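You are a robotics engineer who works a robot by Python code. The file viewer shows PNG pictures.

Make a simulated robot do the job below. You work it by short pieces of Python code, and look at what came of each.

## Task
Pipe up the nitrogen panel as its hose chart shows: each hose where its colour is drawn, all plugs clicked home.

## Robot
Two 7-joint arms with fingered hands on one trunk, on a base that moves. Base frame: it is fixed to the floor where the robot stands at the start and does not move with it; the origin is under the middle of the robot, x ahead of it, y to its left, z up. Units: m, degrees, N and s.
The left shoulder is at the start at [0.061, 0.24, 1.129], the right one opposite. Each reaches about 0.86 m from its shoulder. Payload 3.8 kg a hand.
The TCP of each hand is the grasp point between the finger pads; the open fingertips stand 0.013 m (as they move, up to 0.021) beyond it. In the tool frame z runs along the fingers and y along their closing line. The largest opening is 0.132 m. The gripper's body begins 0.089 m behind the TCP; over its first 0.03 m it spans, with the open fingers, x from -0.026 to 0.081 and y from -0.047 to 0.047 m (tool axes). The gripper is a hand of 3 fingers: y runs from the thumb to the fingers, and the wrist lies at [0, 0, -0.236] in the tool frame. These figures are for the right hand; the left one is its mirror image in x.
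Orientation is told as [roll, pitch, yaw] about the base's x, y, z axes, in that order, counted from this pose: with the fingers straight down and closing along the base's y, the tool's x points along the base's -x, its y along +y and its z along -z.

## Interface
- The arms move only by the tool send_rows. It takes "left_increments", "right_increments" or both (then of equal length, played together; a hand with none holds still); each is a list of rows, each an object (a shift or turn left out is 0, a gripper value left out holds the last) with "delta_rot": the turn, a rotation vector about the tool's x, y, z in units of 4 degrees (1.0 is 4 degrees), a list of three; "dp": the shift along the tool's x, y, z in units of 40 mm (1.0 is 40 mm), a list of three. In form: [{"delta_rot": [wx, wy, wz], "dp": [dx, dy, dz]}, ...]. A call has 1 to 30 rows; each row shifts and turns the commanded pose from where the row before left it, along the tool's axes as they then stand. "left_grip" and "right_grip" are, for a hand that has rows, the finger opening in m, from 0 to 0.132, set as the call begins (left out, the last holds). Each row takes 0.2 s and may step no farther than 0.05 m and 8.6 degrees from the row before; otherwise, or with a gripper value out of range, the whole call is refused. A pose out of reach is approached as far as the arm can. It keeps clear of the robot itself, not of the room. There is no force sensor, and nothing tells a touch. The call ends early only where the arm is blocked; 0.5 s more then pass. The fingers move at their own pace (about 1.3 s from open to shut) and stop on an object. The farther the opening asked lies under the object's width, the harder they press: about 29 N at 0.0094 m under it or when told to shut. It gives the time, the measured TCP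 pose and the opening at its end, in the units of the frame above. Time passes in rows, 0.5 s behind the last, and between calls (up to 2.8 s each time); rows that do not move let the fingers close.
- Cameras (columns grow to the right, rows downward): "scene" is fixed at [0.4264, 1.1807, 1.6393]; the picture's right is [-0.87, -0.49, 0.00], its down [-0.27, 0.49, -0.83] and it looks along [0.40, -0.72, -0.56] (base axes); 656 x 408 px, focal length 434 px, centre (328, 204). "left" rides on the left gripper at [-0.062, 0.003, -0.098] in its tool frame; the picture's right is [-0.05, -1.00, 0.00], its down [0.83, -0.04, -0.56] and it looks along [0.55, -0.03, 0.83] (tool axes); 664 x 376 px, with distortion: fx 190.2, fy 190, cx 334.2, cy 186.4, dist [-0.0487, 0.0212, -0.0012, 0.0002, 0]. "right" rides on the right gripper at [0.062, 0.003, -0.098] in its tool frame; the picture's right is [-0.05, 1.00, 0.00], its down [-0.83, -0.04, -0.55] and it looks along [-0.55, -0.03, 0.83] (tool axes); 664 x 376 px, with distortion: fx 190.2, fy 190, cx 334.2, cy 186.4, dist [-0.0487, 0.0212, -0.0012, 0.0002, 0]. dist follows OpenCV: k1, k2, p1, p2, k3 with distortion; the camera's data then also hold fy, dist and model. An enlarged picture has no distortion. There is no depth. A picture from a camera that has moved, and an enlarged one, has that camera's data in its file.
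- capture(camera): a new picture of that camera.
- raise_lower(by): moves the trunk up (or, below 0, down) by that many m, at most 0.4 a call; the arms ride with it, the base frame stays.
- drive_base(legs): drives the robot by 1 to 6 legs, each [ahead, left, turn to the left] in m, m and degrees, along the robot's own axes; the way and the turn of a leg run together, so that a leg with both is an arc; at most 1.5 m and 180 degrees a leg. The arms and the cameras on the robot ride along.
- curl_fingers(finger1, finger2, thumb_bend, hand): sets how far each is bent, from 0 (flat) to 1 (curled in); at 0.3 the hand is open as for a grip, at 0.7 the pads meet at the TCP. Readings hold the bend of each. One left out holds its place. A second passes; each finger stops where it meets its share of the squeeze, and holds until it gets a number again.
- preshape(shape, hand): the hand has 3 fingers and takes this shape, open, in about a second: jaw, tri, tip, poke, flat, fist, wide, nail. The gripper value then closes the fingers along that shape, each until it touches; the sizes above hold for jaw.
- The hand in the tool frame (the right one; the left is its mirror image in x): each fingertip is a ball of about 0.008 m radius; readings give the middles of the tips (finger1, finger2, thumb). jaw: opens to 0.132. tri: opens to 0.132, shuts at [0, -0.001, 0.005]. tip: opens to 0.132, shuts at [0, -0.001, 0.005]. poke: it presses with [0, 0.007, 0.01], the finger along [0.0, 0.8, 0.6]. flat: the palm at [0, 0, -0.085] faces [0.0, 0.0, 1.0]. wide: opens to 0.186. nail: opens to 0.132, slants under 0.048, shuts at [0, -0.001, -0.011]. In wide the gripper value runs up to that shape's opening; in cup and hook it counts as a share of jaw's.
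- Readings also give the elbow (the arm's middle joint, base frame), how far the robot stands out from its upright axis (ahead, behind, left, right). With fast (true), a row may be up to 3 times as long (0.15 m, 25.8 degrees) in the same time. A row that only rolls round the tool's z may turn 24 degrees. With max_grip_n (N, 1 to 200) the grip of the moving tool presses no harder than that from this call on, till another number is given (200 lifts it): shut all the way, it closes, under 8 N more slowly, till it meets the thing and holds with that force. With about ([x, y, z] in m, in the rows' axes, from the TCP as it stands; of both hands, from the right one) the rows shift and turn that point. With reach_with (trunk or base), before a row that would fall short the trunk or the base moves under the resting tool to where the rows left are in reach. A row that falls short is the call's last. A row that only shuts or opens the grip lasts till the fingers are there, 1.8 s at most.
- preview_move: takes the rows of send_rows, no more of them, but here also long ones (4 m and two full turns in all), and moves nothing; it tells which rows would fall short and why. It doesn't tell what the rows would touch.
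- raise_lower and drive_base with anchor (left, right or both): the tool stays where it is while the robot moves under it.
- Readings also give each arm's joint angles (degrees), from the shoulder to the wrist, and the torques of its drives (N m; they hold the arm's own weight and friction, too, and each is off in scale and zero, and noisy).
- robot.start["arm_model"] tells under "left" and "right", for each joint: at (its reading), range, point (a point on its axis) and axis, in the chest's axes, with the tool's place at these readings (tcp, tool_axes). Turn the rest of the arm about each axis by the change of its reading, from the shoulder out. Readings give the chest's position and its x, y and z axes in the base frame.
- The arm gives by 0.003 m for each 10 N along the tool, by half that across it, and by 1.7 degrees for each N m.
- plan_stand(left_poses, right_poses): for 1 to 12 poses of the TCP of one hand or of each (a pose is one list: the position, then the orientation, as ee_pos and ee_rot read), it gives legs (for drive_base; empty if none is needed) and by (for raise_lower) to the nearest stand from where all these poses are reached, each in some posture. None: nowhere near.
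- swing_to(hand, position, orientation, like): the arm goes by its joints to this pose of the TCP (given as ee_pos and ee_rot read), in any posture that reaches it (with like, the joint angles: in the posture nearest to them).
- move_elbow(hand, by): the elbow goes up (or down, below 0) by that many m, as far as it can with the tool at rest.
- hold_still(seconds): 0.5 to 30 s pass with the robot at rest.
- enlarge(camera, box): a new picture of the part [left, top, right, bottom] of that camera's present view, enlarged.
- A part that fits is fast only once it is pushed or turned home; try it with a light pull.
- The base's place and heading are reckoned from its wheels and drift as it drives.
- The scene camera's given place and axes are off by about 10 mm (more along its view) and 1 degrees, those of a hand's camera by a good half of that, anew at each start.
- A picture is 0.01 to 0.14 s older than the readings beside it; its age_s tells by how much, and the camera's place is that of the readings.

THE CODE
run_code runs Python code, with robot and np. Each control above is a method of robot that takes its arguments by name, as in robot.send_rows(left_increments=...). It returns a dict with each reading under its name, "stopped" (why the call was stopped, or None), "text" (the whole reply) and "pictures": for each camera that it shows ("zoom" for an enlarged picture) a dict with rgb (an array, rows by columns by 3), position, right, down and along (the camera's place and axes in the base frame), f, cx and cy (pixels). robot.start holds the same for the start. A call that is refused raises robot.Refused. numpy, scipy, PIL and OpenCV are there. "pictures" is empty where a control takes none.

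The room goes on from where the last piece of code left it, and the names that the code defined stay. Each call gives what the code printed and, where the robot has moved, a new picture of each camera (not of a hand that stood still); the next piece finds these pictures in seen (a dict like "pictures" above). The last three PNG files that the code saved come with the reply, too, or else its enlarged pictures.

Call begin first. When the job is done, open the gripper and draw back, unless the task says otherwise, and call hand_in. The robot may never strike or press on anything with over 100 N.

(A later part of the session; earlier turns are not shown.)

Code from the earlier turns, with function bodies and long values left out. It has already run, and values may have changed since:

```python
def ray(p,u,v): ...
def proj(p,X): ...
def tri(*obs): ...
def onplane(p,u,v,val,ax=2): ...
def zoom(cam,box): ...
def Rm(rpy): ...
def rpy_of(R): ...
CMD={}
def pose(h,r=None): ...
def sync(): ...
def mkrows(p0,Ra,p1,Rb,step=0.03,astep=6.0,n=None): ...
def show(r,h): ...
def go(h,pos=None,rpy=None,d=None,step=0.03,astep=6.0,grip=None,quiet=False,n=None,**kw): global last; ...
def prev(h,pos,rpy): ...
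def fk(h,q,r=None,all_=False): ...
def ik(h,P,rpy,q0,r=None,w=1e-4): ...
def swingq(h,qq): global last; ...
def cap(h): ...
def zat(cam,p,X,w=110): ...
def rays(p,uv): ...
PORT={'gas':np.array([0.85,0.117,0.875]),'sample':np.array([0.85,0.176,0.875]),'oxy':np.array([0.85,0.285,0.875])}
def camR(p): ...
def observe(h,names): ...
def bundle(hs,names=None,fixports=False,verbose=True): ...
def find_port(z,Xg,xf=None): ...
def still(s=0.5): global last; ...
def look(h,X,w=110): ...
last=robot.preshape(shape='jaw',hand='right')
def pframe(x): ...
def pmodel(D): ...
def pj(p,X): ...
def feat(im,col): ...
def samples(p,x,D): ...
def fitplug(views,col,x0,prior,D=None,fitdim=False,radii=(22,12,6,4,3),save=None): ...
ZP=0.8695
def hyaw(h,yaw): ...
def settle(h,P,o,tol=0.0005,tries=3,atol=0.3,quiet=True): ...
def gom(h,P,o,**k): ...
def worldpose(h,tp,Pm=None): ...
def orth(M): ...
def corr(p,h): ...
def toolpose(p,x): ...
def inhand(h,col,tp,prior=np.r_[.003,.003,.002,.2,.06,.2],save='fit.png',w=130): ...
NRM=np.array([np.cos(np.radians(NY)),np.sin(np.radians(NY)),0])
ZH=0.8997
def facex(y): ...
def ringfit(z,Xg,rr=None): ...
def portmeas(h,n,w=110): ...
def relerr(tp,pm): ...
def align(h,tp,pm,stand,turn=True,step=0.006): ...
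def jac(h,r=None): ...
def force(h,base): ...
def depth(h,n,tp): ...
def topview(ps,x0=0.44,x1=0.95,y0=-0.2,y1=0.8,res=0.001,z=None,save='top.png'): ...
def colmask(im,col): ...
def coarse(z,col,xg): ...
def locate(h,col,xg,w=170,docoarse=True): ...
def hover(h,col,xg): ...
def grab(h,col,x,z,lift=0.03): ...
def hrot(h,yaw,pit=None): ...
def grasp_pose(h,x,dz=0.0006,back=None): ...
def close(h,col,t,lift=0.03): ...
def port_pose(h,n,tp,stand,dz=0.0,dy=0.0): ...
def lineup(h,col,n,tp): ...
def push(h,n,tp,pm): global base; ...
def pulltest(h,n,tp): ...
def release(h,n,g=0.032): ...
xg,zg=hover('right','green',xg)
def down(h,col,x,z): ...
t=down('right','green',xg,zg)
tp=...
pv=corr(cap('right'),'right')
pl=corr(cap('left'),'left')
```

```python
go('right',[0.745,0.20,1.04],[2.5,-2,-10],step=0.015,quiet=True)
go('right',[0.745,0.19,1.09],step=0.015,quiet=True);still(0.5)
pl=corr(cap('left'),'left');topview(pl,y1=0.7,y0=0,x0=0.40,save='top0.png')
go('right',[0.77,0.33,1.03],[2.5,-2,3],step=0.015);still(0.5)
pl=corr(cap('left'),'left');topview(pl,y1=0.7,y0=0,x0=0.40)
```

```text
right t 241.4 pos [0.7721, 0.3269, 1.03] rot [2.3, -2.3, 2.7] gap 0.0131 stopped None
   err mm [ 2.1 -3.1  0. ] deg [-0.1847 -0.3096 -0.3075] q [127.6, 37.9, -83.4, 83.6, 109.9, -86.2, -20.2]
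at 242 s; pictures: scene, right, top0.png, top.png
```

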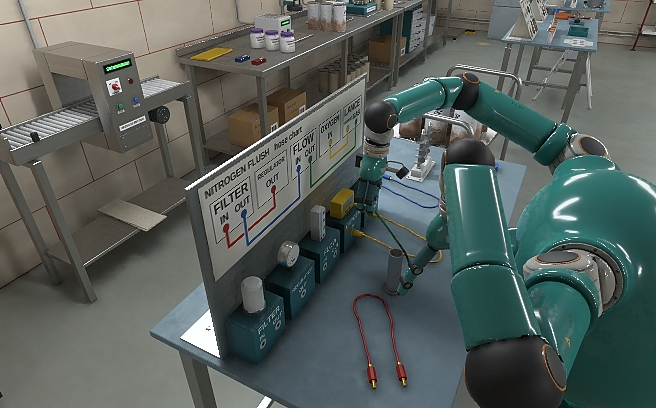

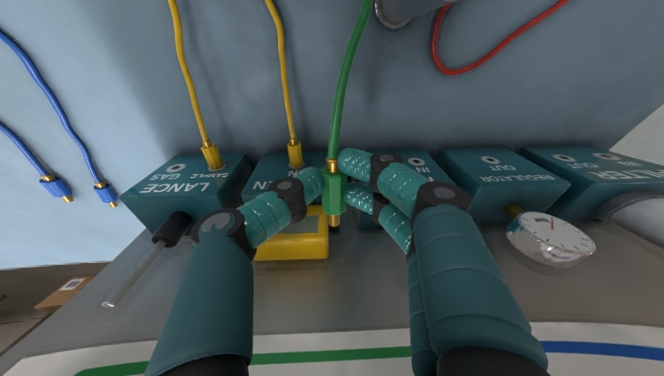

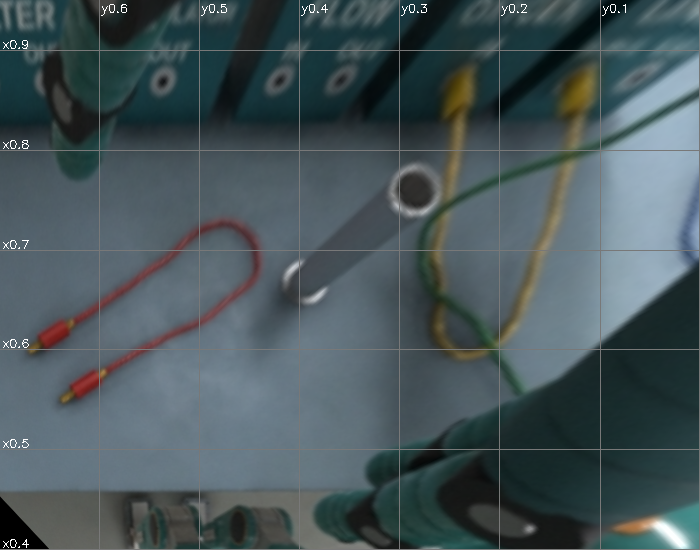

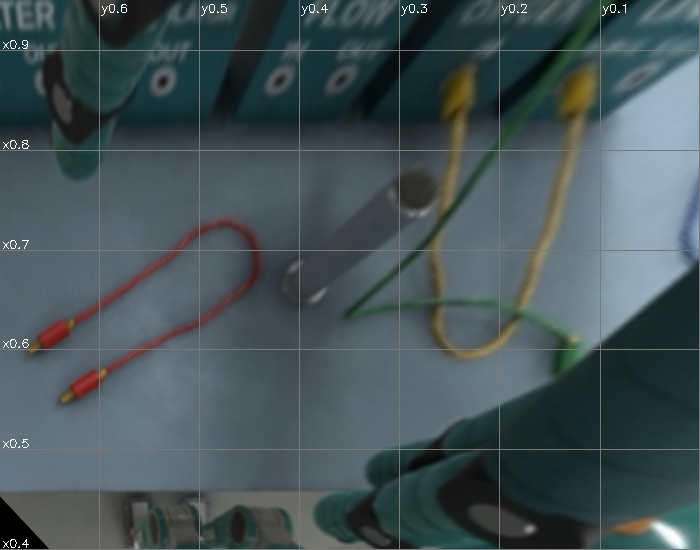

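```python
P,o=port_pose('right','fout',tp,0.022);print(P,o)
go('right',[0.768,0.335,0.95],o,step=0.012,quiet=True)
go('right',[0.768,0.355,0.912],o,step=0.012,quiet=True);still(0.5)
za_=look('left',[0.67,0.37,0.90],150)
go('right',P,o,step=0.008);still(0.5)
zb_=look('left',[0.67,0.37,0.90],150)
zs_=zoom('scene',[330,190,470,310])
```

```text
[0.7687 0.3894 0.9055] [2.5412 0.2823 3.1406]
right t 246.9 pos [0.7693, 0.3883, 0.907] rot [2.8, 0.3, 3.1] gap 0.0131 stopped None
   err mm [ 0.6064 -1.1038  1.4753] deg [ 0.2574  0.0317 -0.0419] q [117.9, 24.0, -88.3, 74.9, 103.8, -76.9, -19.1]
at 247 s; pictures: scene, right, 480_zoom.png, 484_zoom.png, 485_zoom.png
```

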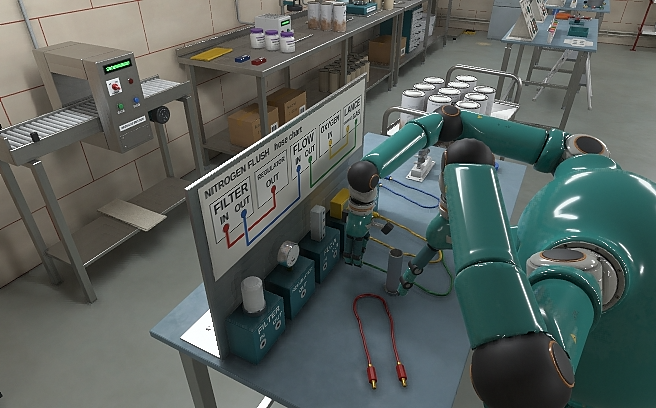

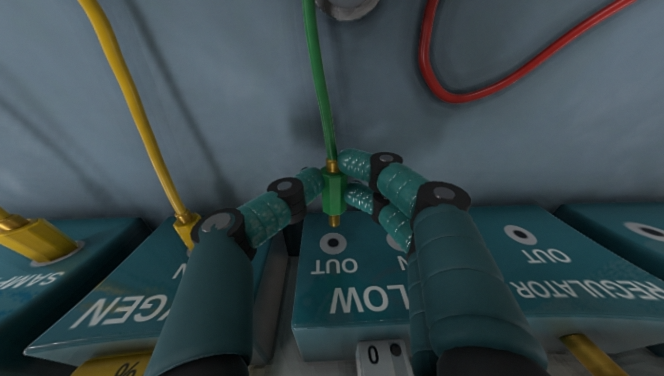

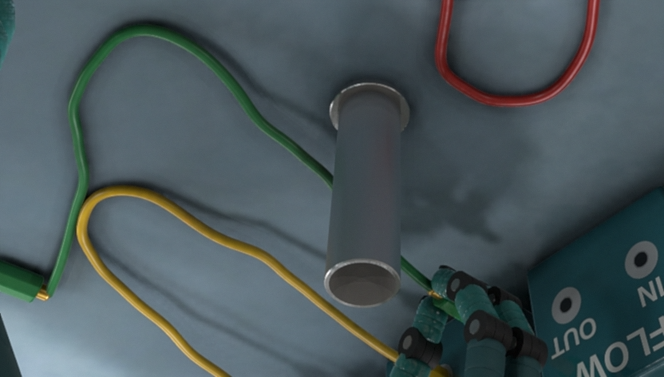

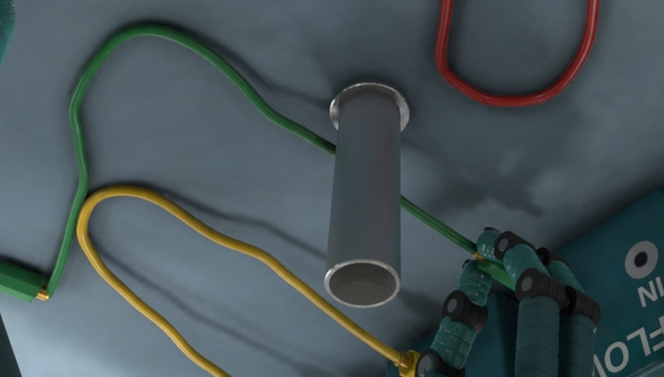

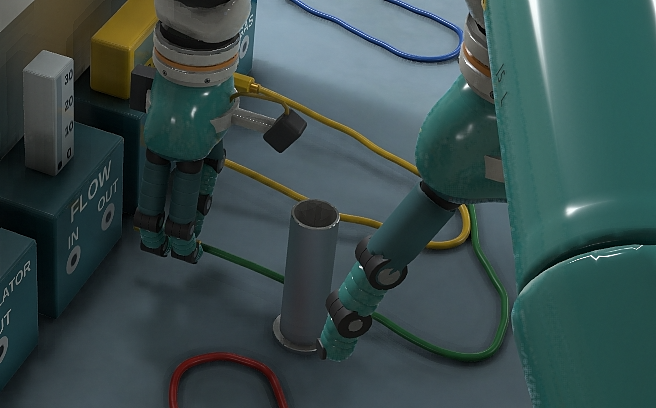

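```python
zl=look('left',[0.81,0.40,1.01],150)
zs_=zoom('scene',[295,185,405,255])
zr_=corr(zoom('right',[290,300,430,376]),'right')
```

```text
at 247 s; pictures: 488_zoom.png, 489_zoom.png, 490_zoom.png
```

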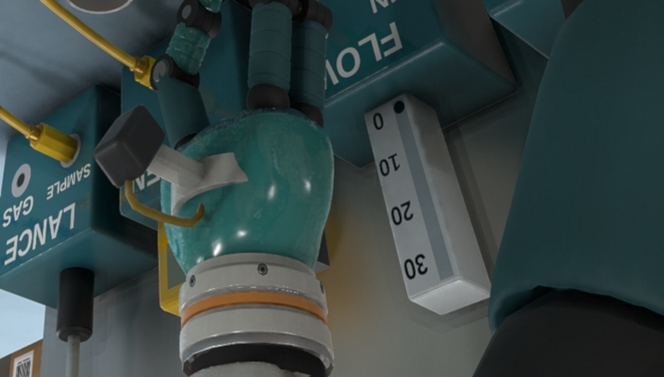

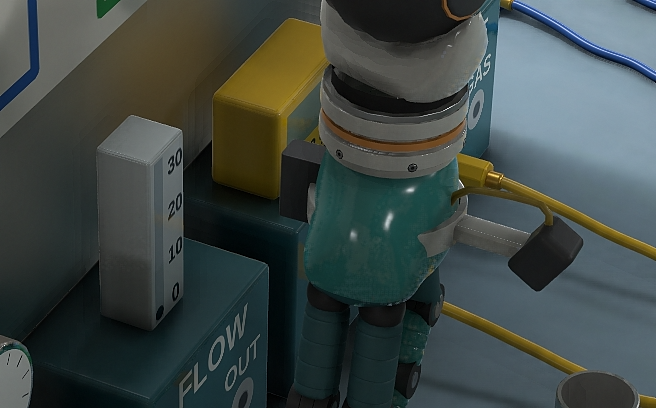

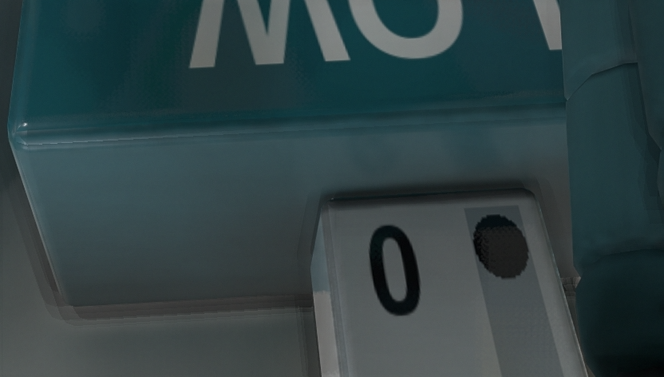

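```python
A=onplane(zr_,200,125,facex(0.385),0);print('box top edge',A)
for uv in((330,198),(530,192)): print(onplane(zr_,*uv,A[2]+0.001))
```

```text
box top edge [0.8308 0.3853 0.9621]
[0.854  0.4031 0.9631]
[0.8555 0.431  0.9631]
at 247 s; pictures: none, as the robot has not moved
```

```python
tp,pm=lineup('right','green','fout',tp)
```

```text
fit green front [0.7936 0.3883 0.9033] ypr [ 1.6 -0.1 -1.7] sd [0.33 0.06 0.32] [0.2 0.5 1.6] n 110 med px 0.31 {}
   in tool mm [-24.4  -2.5   5.3] axis [-1.    -0.027 -0.001]  cam-tool vs reading [-0.4  1.1  2. ] vs cmd [ 0.4 -0.2  3.3]
port fout [0.8333 0.3883 0.9016] range est mm [0.  3.8 6.3] n 120 res 0.025
   tip rel. port mm [-23.7   0.9   1.7] yaw,pitch [ 0.5 -0.1]
right t 249.1 pos [0.7833, 0.3875, 0.9057] rot [2.8, 0.2, 3.2] gap 0.0131 stopped None
   err mm [ 0.894  -1.2737  1.8739] deg [ 0.2629 -0.0679  0.0583] q [118.2, 23.2, -89.6, 71.1, 105.2, -76.5, -22.3]
port fout [0.8323 0.3872 0.9004] range est mm [0.  2.8 3. ] n 105 res 0.023
   tip rel. port mm [-9.5 -0.8  0.2] yaw,pitch [ 0.5 -0.1]
right t 250.3 pos [0.7907, 0.387, 0.9075] rot [2.9, 0.2, 3.1] gap 0.0131 stopped None
   err mm [ 1.8556 -2.6643  3.8289] deg [ 0.3627 -0.0627 -0.0421] q [117.9, 22.5, -89.3, 69.0, 105.2, -77.0, -23.7]
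port fout [0.832  0.3876 0.8995] range est mm [0.  2.9 1.4] n 105 res 0.024
   tip rel. port mm [-2.7  0.1 -0.8] yaw,pitch [ 0.6 -0.1]
at 251 s; pictures: scene, right, fit.png
```

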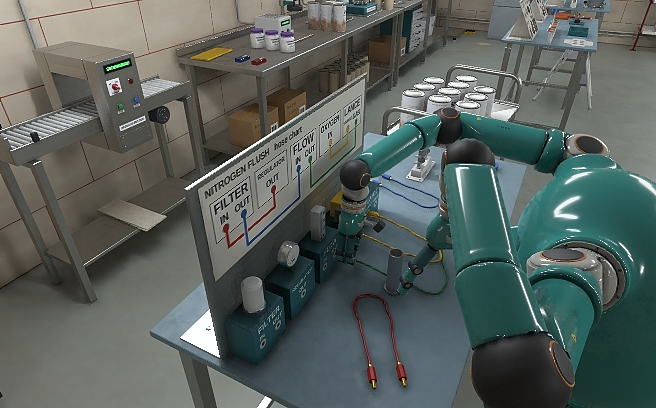

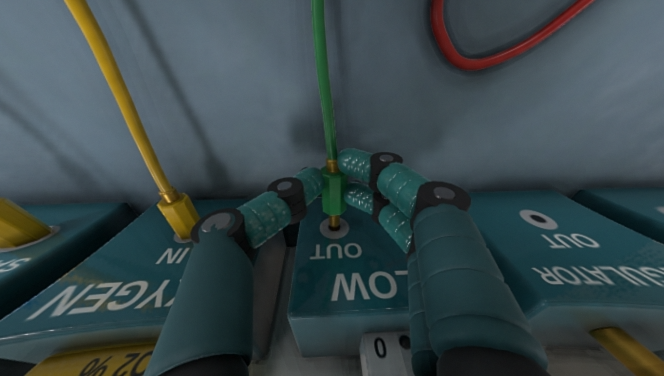

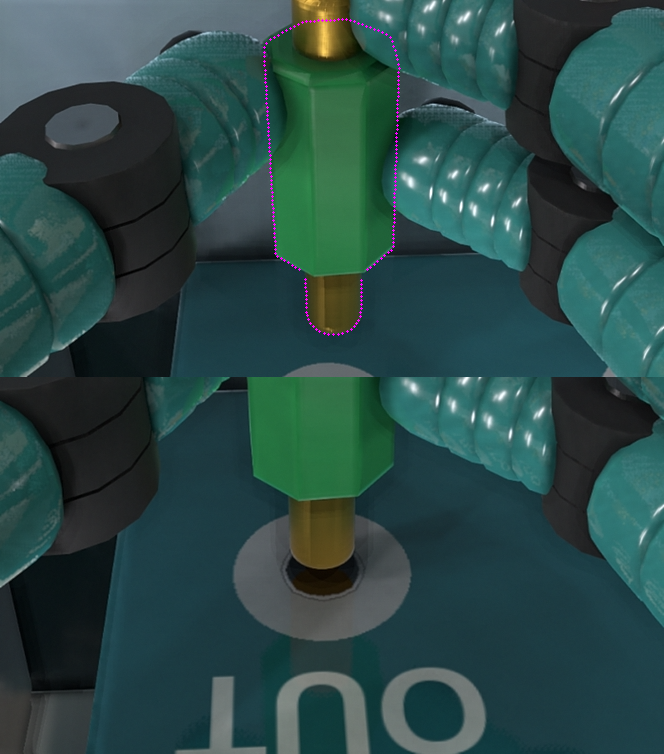

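```python
ok=push('right','fout',tp,pm)
zs_=zoom('scene',[295,185,405,275])
```

```text
tip rel. port mm [-2.7  0.1 -0.8] yaw,pitch [ 0.6 -0.1]
  cmd depth 2.3 x 0.7956 gap 14.0 F [0.7 0.4]
  cmd depth 5.3 x 0.797 gap 11.9 F [ 1.4 -0.4]
  cmd depth 8.3 x 0.7988 gap 10.1 F [4.1 0.4]
  cmd depth 9.8 x 0.8008 gap 7.7 F [3.2 0.4]
  cmd depth 11.3 x 0.8032 gap 6.0 F [4.1 0.9]
  cmd depth 12.8 x 0.8042 gap 5.4 F [6.4 2.5]
  cmd depth 14.3 x 0.8045 gap 5.1 F [7.1 3.2]
  cmd depth 15.8 x 0.8055 gap 4.4 F [9.3 3.7]
  cmd depth 17.3 x 0.8042 gap 3.7 F [11.4  4.1]
  cmd depth 18.8 x 0.8045 gap 3.4 F [12.6  4.6]
  cmd depth 20.3 x 0.8079 gap 0.5 F [10.2  4.3]
  cmd depth 21.8 x 0.8099 gap -0.9 F [10.6  3.6]
  cmd depth 23.3 x 0.81 gap -1.0 F [13.4  4.2]
  cmd depth 24.8 x 0.8101 gap -1.0 F [15.5  5.2]
  cmd depth 26.3 x 0.8104 gap -1.2 F [19.9  8.7]
at 258 s; pictures: scene, right, 548_zoom.png, 551_zoom.png, 552_zoom.png
```

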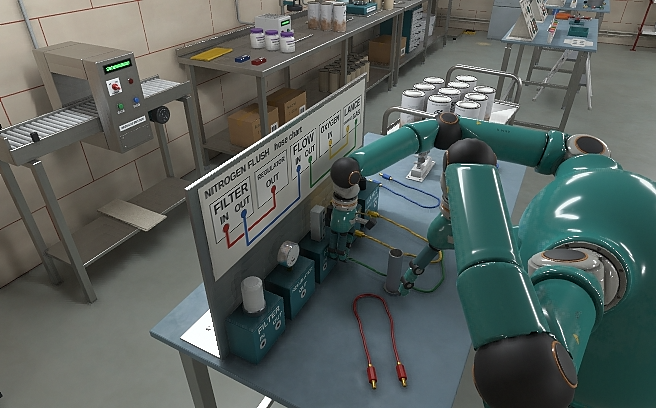

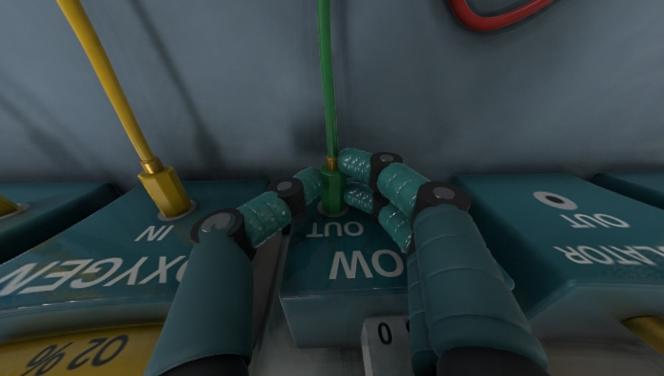

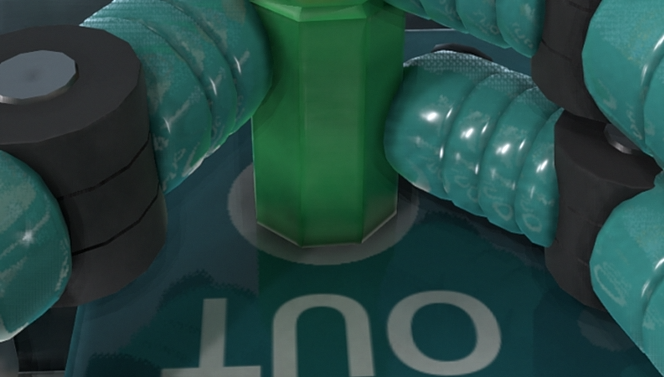

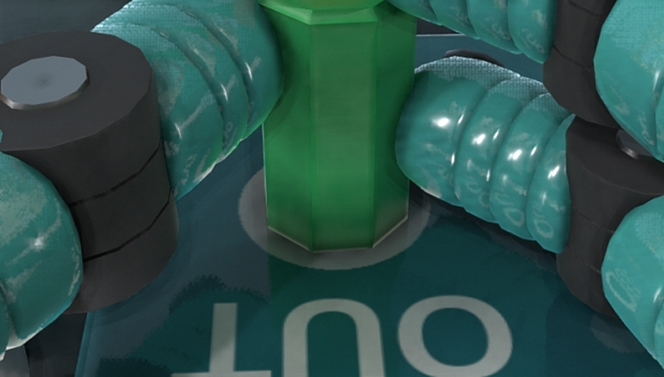

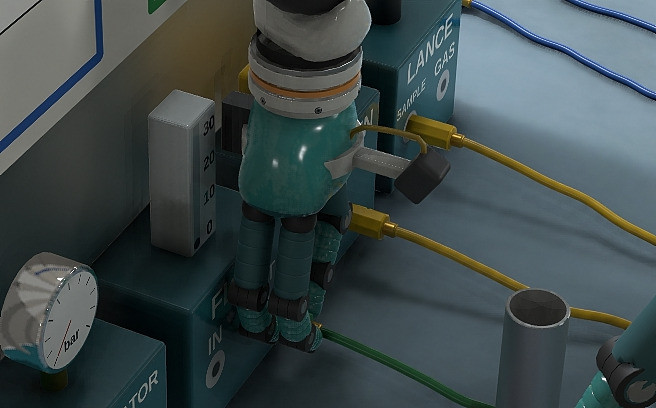

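```python
pulltest('right','fout',tp);z_=release('right','fout')
go('right',[0.77,0.34,1.02],[0,0,0],quiet=True)
go('right',[0.61,0.19,1.05],[0,12,0],grip=0.12);still(0.8)
pv=corr(cap('right'),'right');topview(pv,y1=0.6,x0=0.40)
```

```text
pull [-4.5 -3.3] x 0.8095 gap -0.4
rest [1.5 2.2] x 0.8097
open 0.032 [-0.1  0. ]
right t 268.6 pos [0.6129, 0.1891, 1.0528] rot [0.3, 11.9, -0.1] gap 0.1196 stopped None
   err mm [ 2.9 -0.9  2.8] deg [ 0.2934 -0.1003 -0.1621] q [128.2, 65.8, -81.1, 119.3, 127.7, -89.3, -9.5]
at 269 s; pictures: scene, right, rel.png, top.png
```

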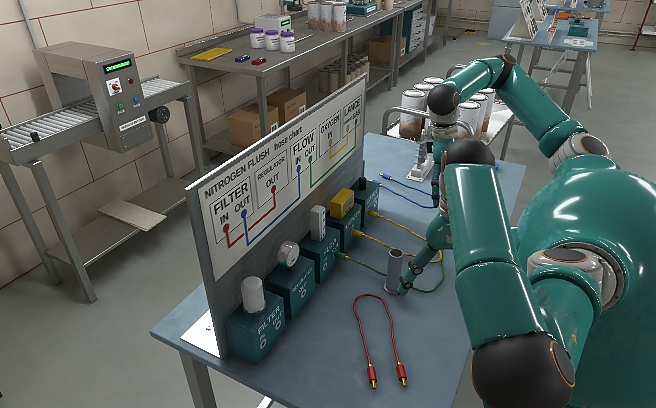

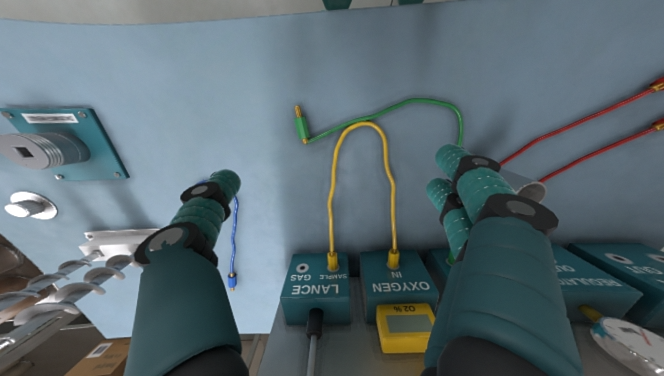

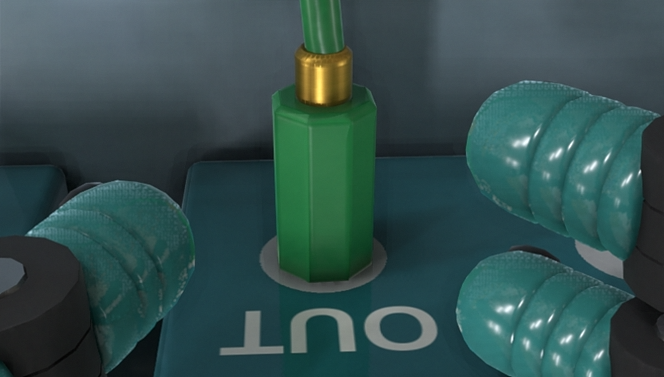

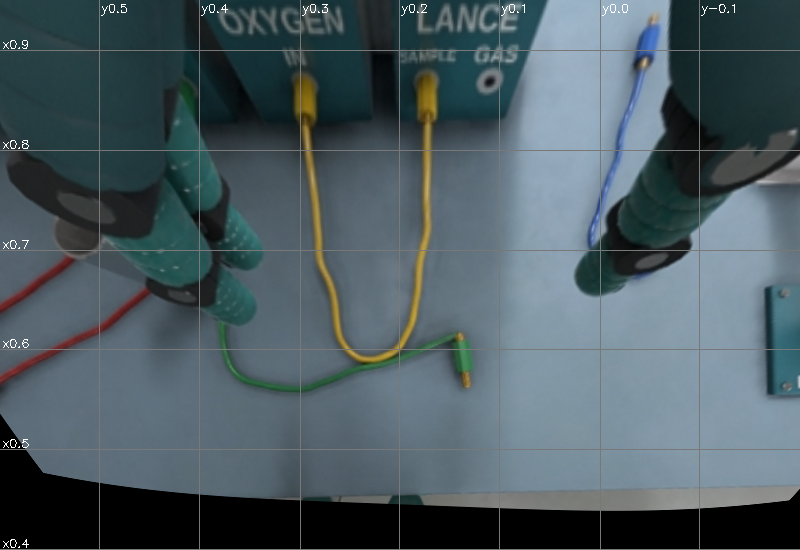

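```python
xg=np.r_[0.578,0.136,ZP,np.radians(-172),0,0]
go('right',[0.61,0.14,0.97],[0,0,-85],quiet=True)
P,o=grasp_pose('right',xg);prev('right',P+[0,0,0.06],o);prev('right',P,o)
print([l for l in last['text'].split('\n') if 'allow' in l],last['right_joint angles'])
```

```text
every row is in reach
right fingertips at the last pose, as now bent (base frame): [[0.622, 0.071, 0.933], [0.599, 0.068, 0.934], [0.591, 0.205, 0.928]]
every row is in reach
right fingertips at the last pose, as now bent (base frame): [[0.623, 0.071, 0.872], [0.599, 0.068, 0.873], [0.591, 0.205, 0.868]]
["right joints allow a turn about the tool's z of: [110.0, -250.0]"] [129.8, 76.1, -96.0, 137.1, 107.9, -74.0, 78.4]
at 273 s; pictures: scene, right
```

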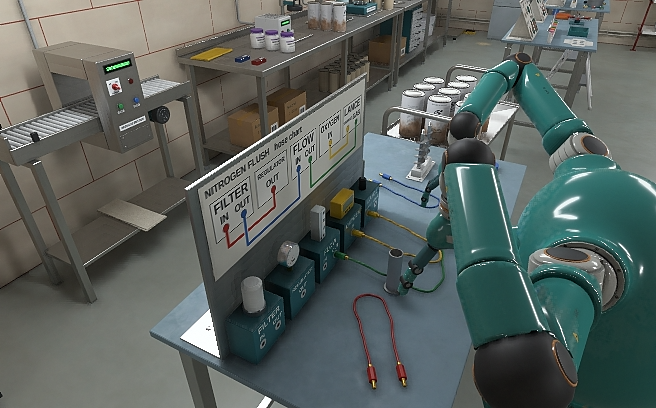

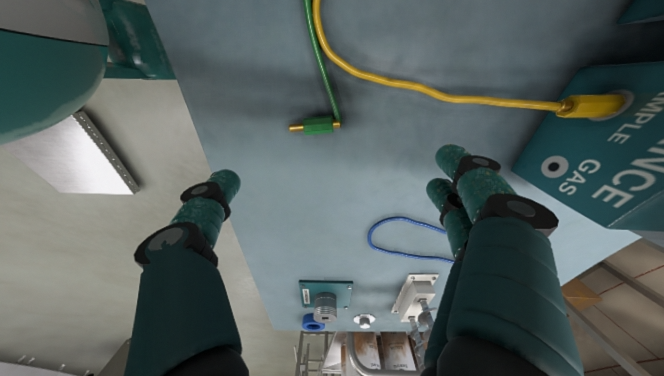

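```python
xg,zg=hover('right','green',xg)
```

```text
fit green front [0.5813 0.1387 0.8694] ypr [-171.2   -0.3    1. ] sd [0.25 0.12 0.36] [0.3 0.7 2.7] n 109 med px 0.25 {}
fit green front [0.5821 0.1394 0.869 ] ypr [-171.    -0.4   -1. ] sd [0.27 0.1  0.31] [0.2 0.6 1.7] n 145 med px 0.42 {}
right t 278.6 pos [0.6029, 0.1441, 0.8987] rot [2.6, -2.3, -171.4] gap 0.0357 stopped None
   q [127.5, 67.1, -107.6, 137.5, 97.6, -65.7, 171.6]
at 279 s; pictures: scene, right, fit.png
```

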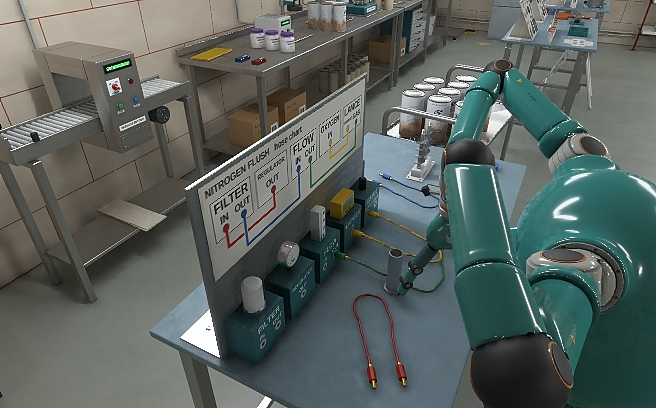

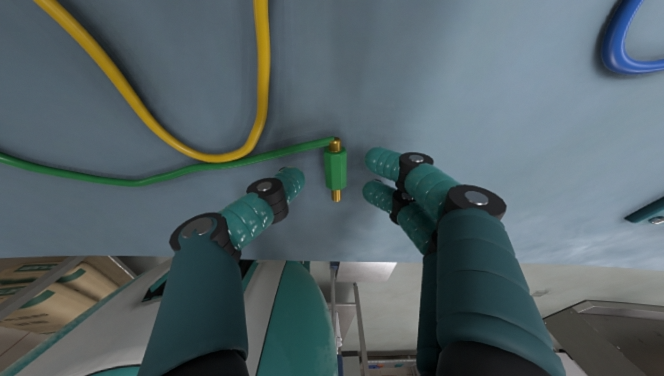

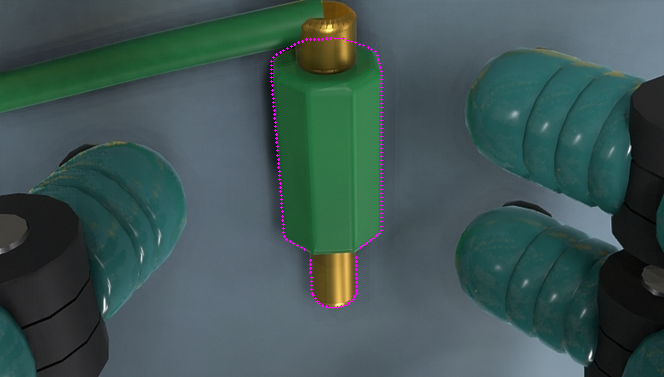

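```python
go('right',grip=0.030,quiet=True)
BACK=0.0212
t=down('right','green',xg,zg)
BACK=0.022
if t is not None: tp=close('right','green',t)
```

```text
fit green front [0.5817 0.1389 0.8691] ypr [-171.1   -0.4   -0.3] sd [0.22 0.08 0.25] [0.2 0.5 1.3] n 151 med px 0.39 {}
last step mm [-1.2 -0.1 -4.8]
   [-0.5  1.   3. ] Fz -3.2
   [0.2 1.7 0.7] Fz -1.2
   [0.2 1.8 0.5] Fz -5.8
fit green front [0.5821 0.1399 0.8688] ypr [-170.1   -0.5   -0.3] sd [0.2  0.08 0.23] [0.2 0.4 1.3] n 156 med px 0.4 {}
before closing, in tool [-20.5  -0.1   6.6]
0.0096 [[0.0116, 0.0115, 0.0048], [-0.0118, 0.012, 0.0046], [0.0005, -0.0151, 0.0042]]
gap 0.0095 [[0.0116, 0.0115, 0.0048], [-0.0118, 0.012, 0.0046], [-0.0005, -0.0137, 0.0048]]
fit green front [0.5781 0.1417 0.8979] ypr [-175.4    0.7   -0.1] sd [0.26 0.07 0.29] [0.2 0.5 1.2] n 114 med px 0.24 {}
   in tool mm [-22.2  -3.9   6.7] axis [-0.996 -0.082  0.02 ]  cam-tool vs reading [-1.  -0.6 -1.5] vs cmd [-0.5 -3.3 -0.6]
at 287 s; pictures: scene, right, fit.png
```

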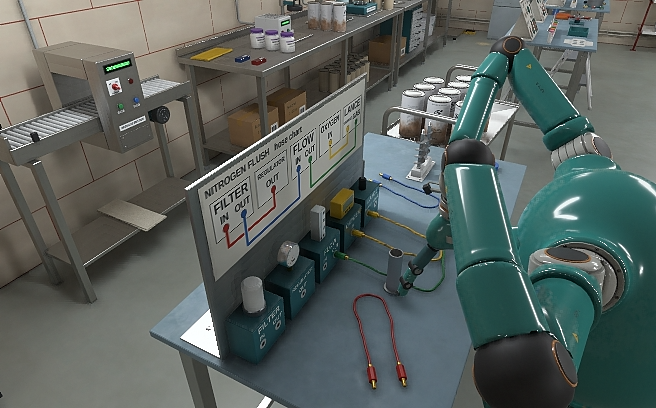

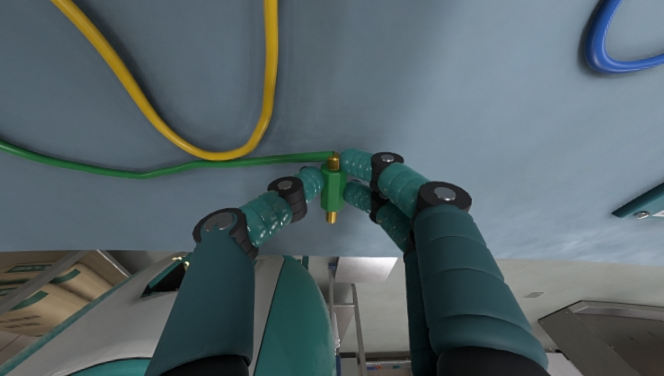

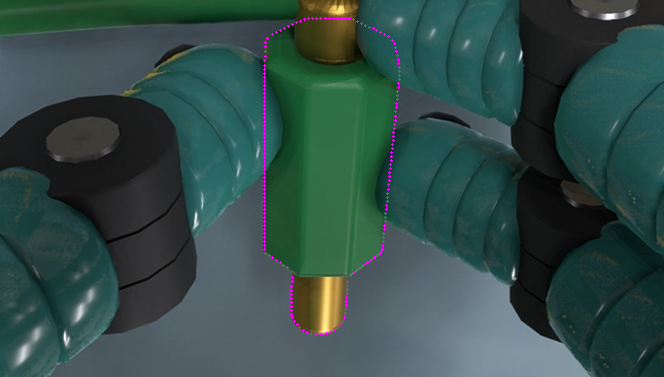

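```python
go('right',[0.60,0.16,0.96],[2.5,-2,-140],step=0.012,astep=5,quiet=True)
go('right',[0.63,0.16,1.0],[2.5,-2,-80],step=0.012,astep=5,quiet=True)
go('right',[0.70,0.14,0.99],[2.5,-2,-30],step=0.012,astep=5);still(0.5)
zb_=look('left',[0.65,0.27,0.88],170)
```

```text
right t 293.5 pos [0.7015, 0.1382, 0.9892] rot [2.8, -1.8, -29.9] gap 0.0095 stopped None
   err mm [ 1.5 -1.8 -0.8] deg [0.3596 0.0236 0.1099] q [134.0, 72.3, -103.2, 120.7, 109.7, -71.9, 9.5]
at 294 s; pictures: scene, right, 611_zoom.png
```

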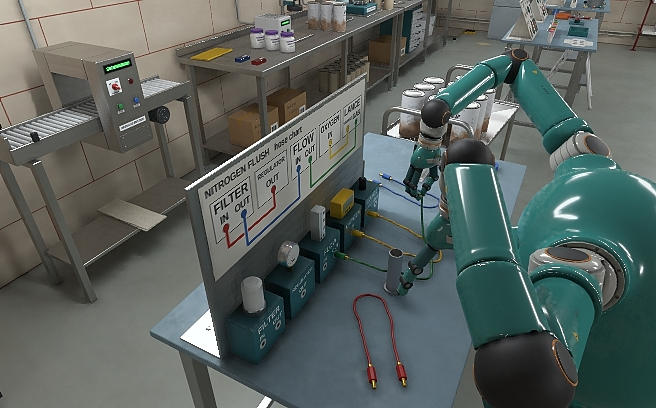

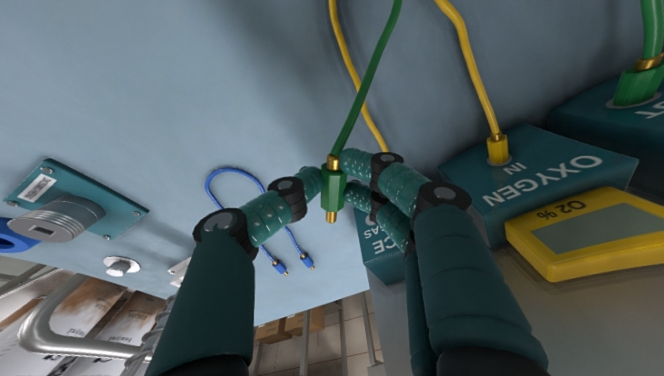

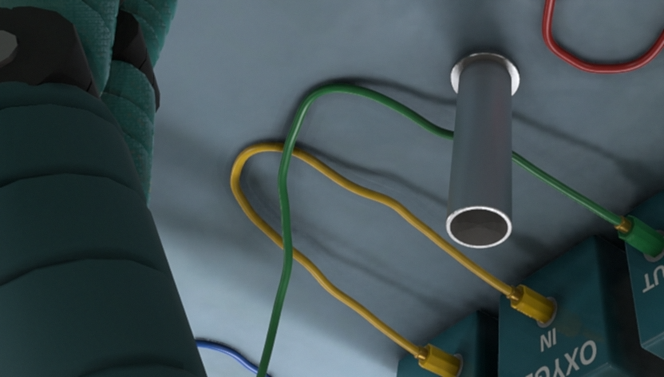

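```python
pv=corr(cap('right'),'right');pm_,R_=pv['tool']
def intool(p,u,v,xt):
    o,d=ray(p,u,v);o=p['tool'][1].T@(o-p['tool'][0]);d=p['tool'][1].T@d;return o+d*(xt-o[0])/d[0]
print('distal joint',intool(pv,386,157,0.022),'edge',intool(pv,370,157,0.022),'middle',intool(pv,440,193,0.024),'edge',intool(pv,414,193,0.024))
print('thumb distal',intool(pv,285,185,0.010),'middle',intool(pv,222,221,0.012))
P,o=port_pose('right','gas',tp,-0.016);print('neighbour in tool',Rm(o).T@(PORT['sample']-NRM*0.015-P))
P,o=port_pose('right','gas',tp,0.035,0.03);go('right',P,o,step=0.012,astep=4,quiet=True)
tp,pm=lineup('right','green','gas',tp)
```

```text
distal joint [ 0.022   0.0245 -0.0126] edge [ 0.022   0.0168 -0.012 ] middle [ 0.024   0.0352 -0.0454] edge [ 0.024   0.0265 -0.0449]
thumb distal [ 0.01   -0.0261 -0.0164] middle [ 0.012  -0.0448 -0.0437]
neighbour in tool [-0.0118  0.0534  0.009 ]
fit green front [0.7975 0.1159 0.8985] ypr [ 0.8  1.1 -0. ] sd [0.22 0.06 0.26] [0.1 0.5 1.4] n 116 med px 0.33 {}
   in tool mm [-22.3  -4.    6.6] axis [-0.996 -0.086  0.003]  cam-tool vs reading [-1.1 -0.2 -0.9] vs cmd [-0.5 -1.9 -1.4]
port gas [0.8353 0.1177 0.8989] range est mm [ 0.  -0.5 -1.9] n 120 res 0.025
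   tip rel. port mm [-21.8  -1.1  -0.2] yaw,pitch [-0.2  1.1]
right t 299.0 pos [0.787, 0.1184, 0.907] rot [2.9, -0.5, 5.9] gap 0.0095 stopped None
   err mm [-0.1197 -2.0619  0.0893] deg [ 0.3051 -0.1829 -0.0636] q [120.3, 64.9, -103.7, 100.6, 107.3, -67.4, -41.1]
port gas [0.8358 0.119  0.9   ] range est mm [ 0.  -0.2  0.5] n 106 res 0.023
   tip rel. port mm [-10.8   0.2  -0. ] yaw,pitch [0.2 0.3]
right t 300.2 pos [0.7949, 0.1198, 0.9065] rot [2.9, -0.5, 6.0] gap 0.0095 stopped None
   err mm [-0.0417 -0.6152 -0.4258] deg [ 0.3053 -0.1826  0.0364] q [119.9, 64.0, -103.2, 98.3, 107.7, -67.9, -42.5]
port gas [0.8359 0.1187 0.8989] range est mm [ 0.   0.8 -1.1] n 105 res 0.021
   tip rel. port mm [-1.3  0.3 -0.5] yaw,pitch [0.2 0.4]
at 301 s; pictures: scene, right, fit.png
```

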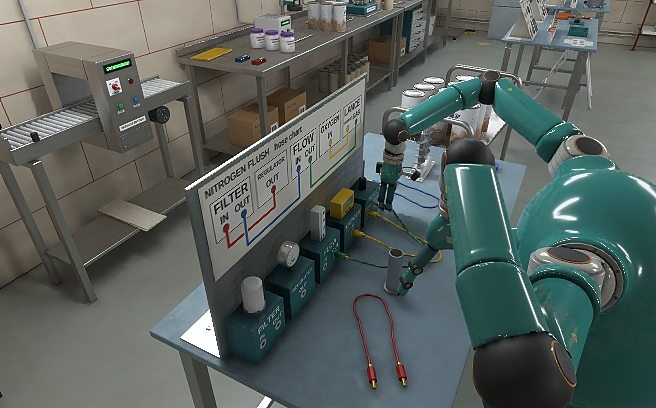

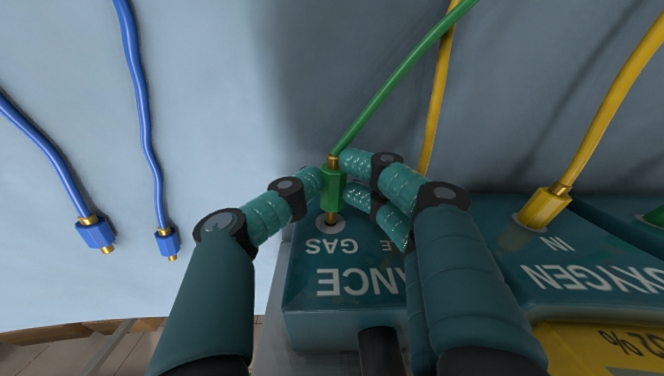

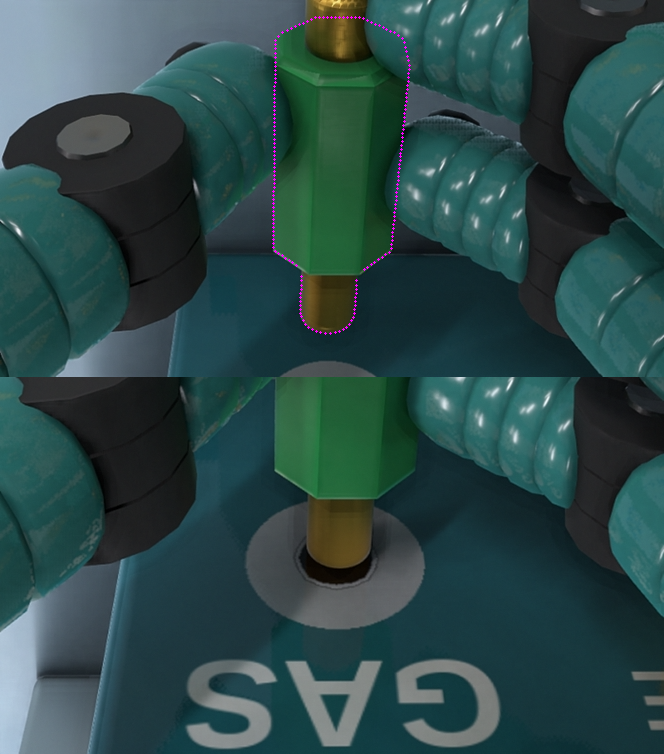

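```python
ok=push('right','gas',tp,pm)
```

```text
tip rel. port mm [-1.3  0.3 -0.5] yaw,pitch [0.2 0.4]
  cmd depth 3.7 x 0.8003 gap 12.6 F [1.7 0.4]
  cmd depth 6.7 x 0.8044 gap 10.7 F [4.7 1.2]
  cmd depth 9.7 x 0.8057 gap 7.1 F [3.3 0.1]
  cmd depth 11.2 x 0.8062 gap 6.8 F [4.3 0.8]
  cmd depth 12.7 x 0.8067 gap 6.2 F [6.5 1.3]
  cmd depth 14.2 x 0.8071 gap 5.6 F [7.7 1.6]
  cmd depth 15.7 x 0.8097 gap 5.3 F [9.9 3.1]
  cmd depth 17.2 x 0.8088 gap 4.3 F [12.4  3.6]
  cmd depth 18.7 x 0.8099 gap 4.0 F [14.9  5.1]
  cmd depth 20.2 x 0.8131 gap 1.3 F [11.4  3.3]
  cmd depth 21.7 x 0.8139 gap -0.1 F [11.6  3.2]
  cmd depth 23.2 x 0.814 gap -0.1 F [16.   4.9]
  cmd depth 24.7 x 0.8142 gap -0.0 F [19.7  6. ]
at 307 s; pictures: scene, right, 663_zoom.png, 666_zoom.png, 669_zoom.png
```

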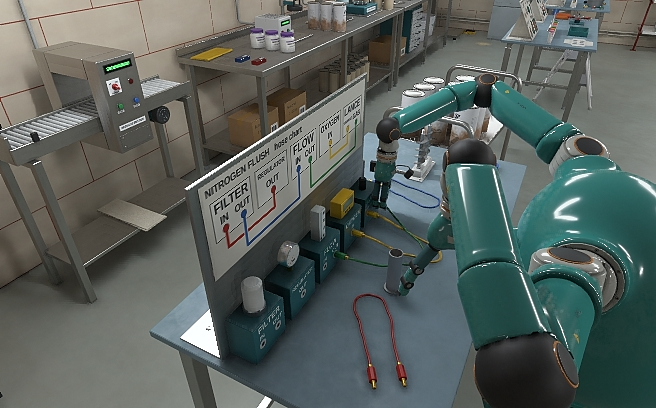

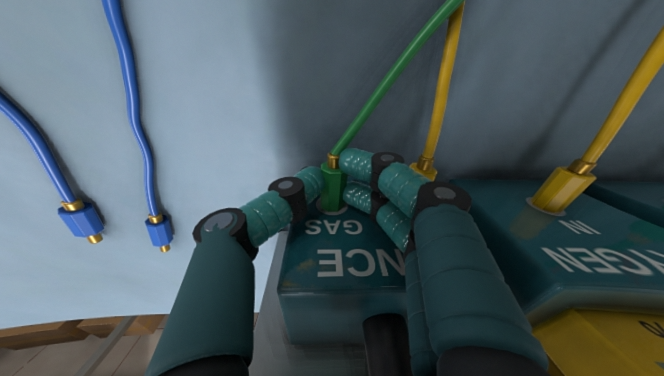

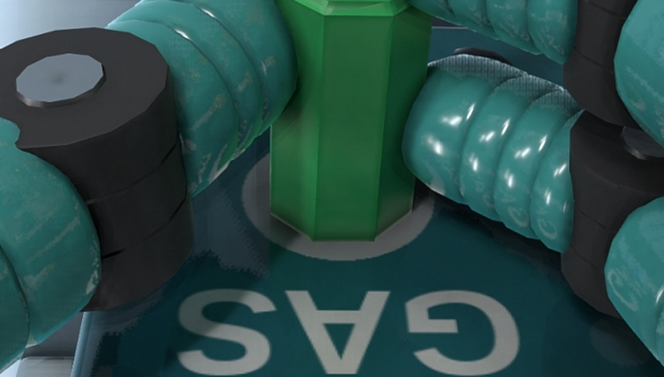

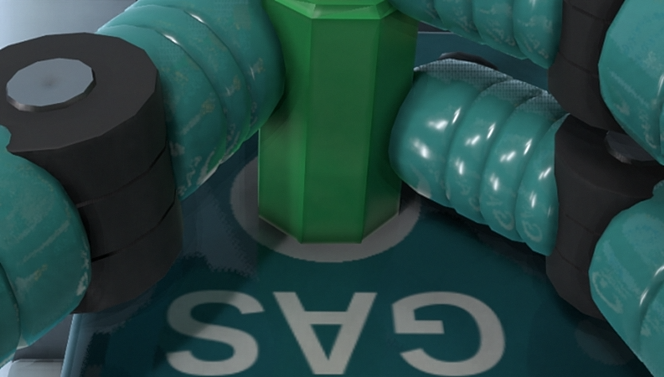

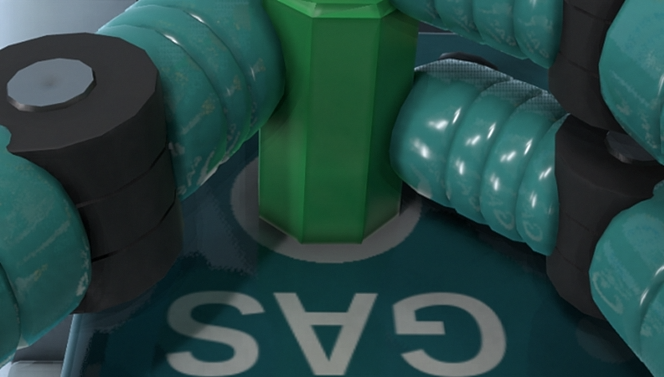

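```python
pulltest('right','gas',tp);z_=release('right','gas',0.030)
go('right',[0.77,0.08,1.0],[0,0,0],quiet=True)
go('right',[0.74,-0.06,1.03],[0,0,0],grip=0.12);still(0.8)
pv=corr(cap('right'),'right');topview(pv,y1=0.4,y0=-0.35,x0=0.55,x1=1.05)
```

```text
pull [-5.9 -2. ] x 0.8128 gap 0.5
rest [1.7 1.8] x 0.8131
open 0.0309 [-0.2  0.3]
right t 318.8 pos [0.7406, -0.0639, 1.0277] rot [0.3, 0.1, 0.1] gap 0.1195 stopped None
   err mm [ 0.6 -3.9 -2.3] deg [0.2999 0.1003 0.0997] q [128.6, 92.9, -100.5, 102.8, 110.6, -88.5, -56.4]
at 320 s; pictures: scene, right, rel.png, top.png
```

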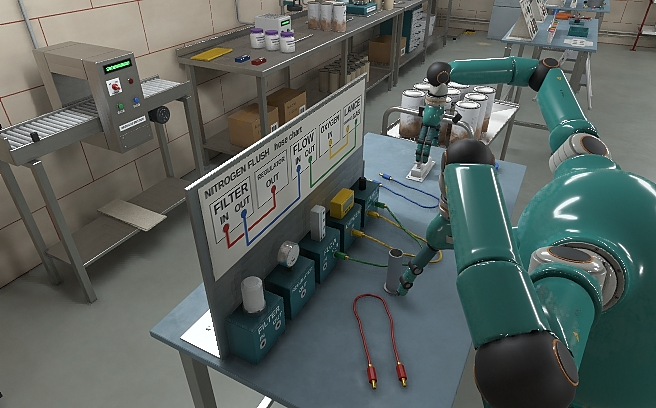

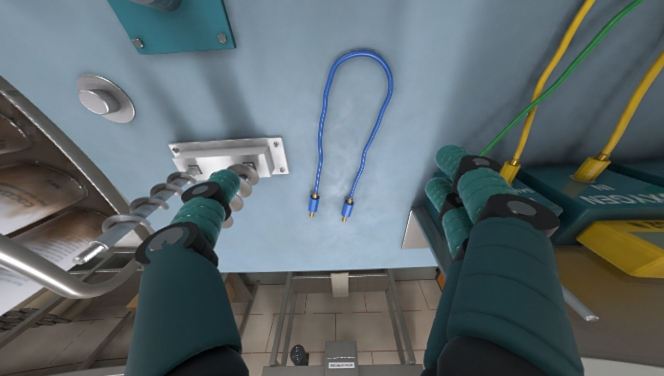

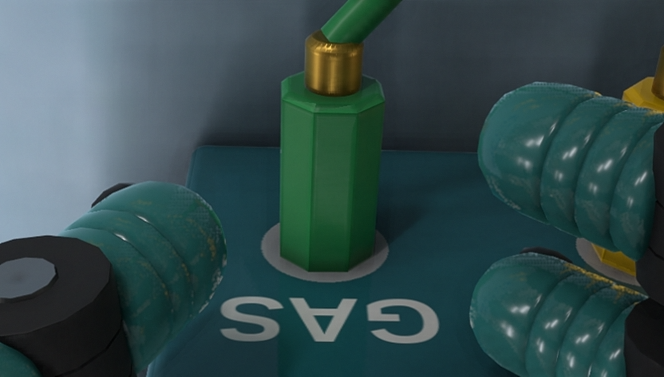

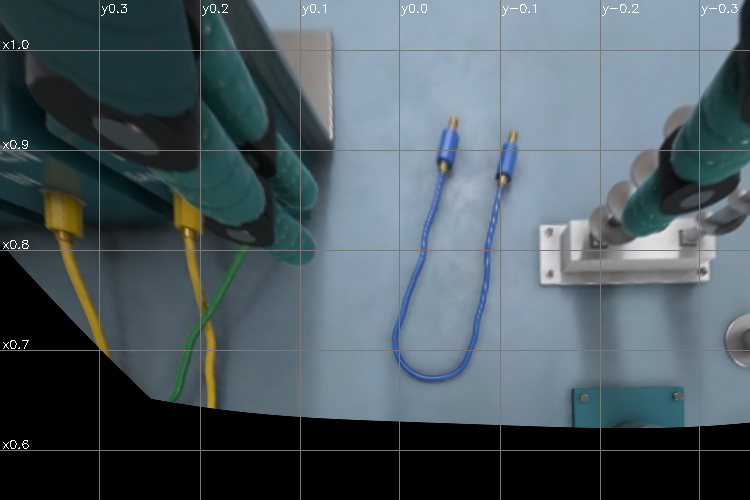

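```python
go('right',[0.64,0.02,1.10],[0,0,0],quiet=True)
for n,y in dict(reg=0.5524,filout=0.6596,filin=0.7158).items(): PORT[n]=np.array([facex(y),y,ZH])
PORT0={k:v.copy() for k,v in PORT.items()}
go('left',[0.66,0.64,1.04],[0,0,180],quiet=True)
names=['fin','reg','filout','filin']
for P,o in [([0.73,0.66,0.96],[0,0,180]),([0.73,0.66,0.95],[0,30,180]),([0.73,0.66,0.95],[22,10,180]),([0.73,0.66,0.95],[-22,10,180]),([0.73,0.60,0.99],[0,-10,180]),([0.74,0.72,0.95],[0,0,140]),([0.74,0.62,0.95],[0,0,220]),([0.77,0.688,0.92],[0,0,180]),([0.76,0.55,0.93],[0,0,180]),([0.68,0.60,1.02],[0,10,180])]:
    if not go('left',P,o,quiet=True): break
    still(0.5);observe('left',names)
bundle(['left'])
```

```text
[('fin', [0.8297, 0.4595, 0.9035], np.float64(0.0104)), ('filout', [0.8257, 0.6609, 0.9052], np.float64(0.0102)), ('filin', [0.8246, 0.7124, 0.9056], np.float64(0.0103))]
   [('fin', [0.8297, 0.4604, 0.9039], np.float64(0.0105)), ('filout', [0.8257, 0.6619, 0.905], np.float64(0.0103)), ('filin', [0.8246, 0.7136, 0.9052], np.float64(0.0103))]
   [('reg', [0.8277, 0.5622, 0.9045], np.float64(0.0102)), ('filout', [0.8257, 0.6617, 0.9048], np.float64(0.0102)), ('filin', [0.8246, 0.7132, 0.905], np.float64(0.0102))]
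   [('filout', [0.8257, 0.6605, 0.906], np.float64(0.0103)), ('filin', [0.8246, 0.712, 0.9065], np.float64(0.0103))]
   [('reg', [0.8277, 0.5576, 0.9074], np.float64(0.0102)), ('filout', [0.8257, 0.6563, 0.9087], np.float64(0.0102)), ('filin', [0.8246, 0.7072, 0.9094], np.float64(0.0101))]
   [('reg', [0.8277, 0.5652, 0.9072], np.float64(0.0102)), ('filout', [0.8257, 0.6648, 0.9078], np.float64(0.0101)), ('filin', [0.8246, 0.7161, 0.9082], np.float64(0.0101))]
   [('filout', [0.8257, 0.6613, 0.9052], np.float64(0.0103)), ('filin', [0.8246, 0.7127, 0.9059], np.float64(0.0104))]
   [('filout', [0.8257, 0.6642, 0.9035], np.float64(0.01)), ('filin', [0.8246, 0.7147, 0.904], np.float64(0.01))]
   [('reg', [0.8277, 0.5544, 0.9073], np.float64(0.0101))]
   [('reg', [0.8277, 0.5562, 0.9085], np.float64(0.0104)), ('filout', [0.8257, 0.6564, 0.9094], np.float64(0.0104)), ('filin', [0.8246, 0.7085, 0.9098], np.float64(0.0104))]
left cal mm [-5.6498 -0.4931 -9.7035] deg [ 0.7257  0.654  -0.502 ] sd [0.8141 1.0527 0.8395] [0.2169 0.1556 0.1812]
filin [0.829  0.7141 0.9   ] [0.6961 0.5827 0.6801]
filout [0.8304 0.6585 0.8998] [0.559  0.5625 0.6229]
fin [0.8336 0.4462 0.9004] [1.3957 2.1414 1.2085]
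reg [0.8328 0.5516 0.8999] [0.6685 0.608  0.738 ]
ring 0.011047120393680346 rms mm [0.276  0.6906 0.0486] n 25
[[0.01, 0.08], [0.3, 0.28], [0.34, 0.29], [-0.02, -0.08], [-0.34, 0.57], [-0.32, 0.94], [0.14, 0.02], [0.21, -0.22], [0.19, -0.25], [0.15, -0.18], [0.15, -0.0], [-0.24, 0.72], [-0.04, 0.26], [-0.16, 0.07], [-0.15, 0.16], [-0.31, -0.41], [-0.71, -0.41], [-0.44, -2.05], [-0.34, -1.73], [-0.04, 0.61], [0.33, 0.57], [0.05, -1.23], [0.23, -0.06], [0.38, -0.19], [0.16, -0.11]]
at 346 s; pictures: scene, right, left, 760_zoom.png, 761_zoom.png, 762_zoom.png
```

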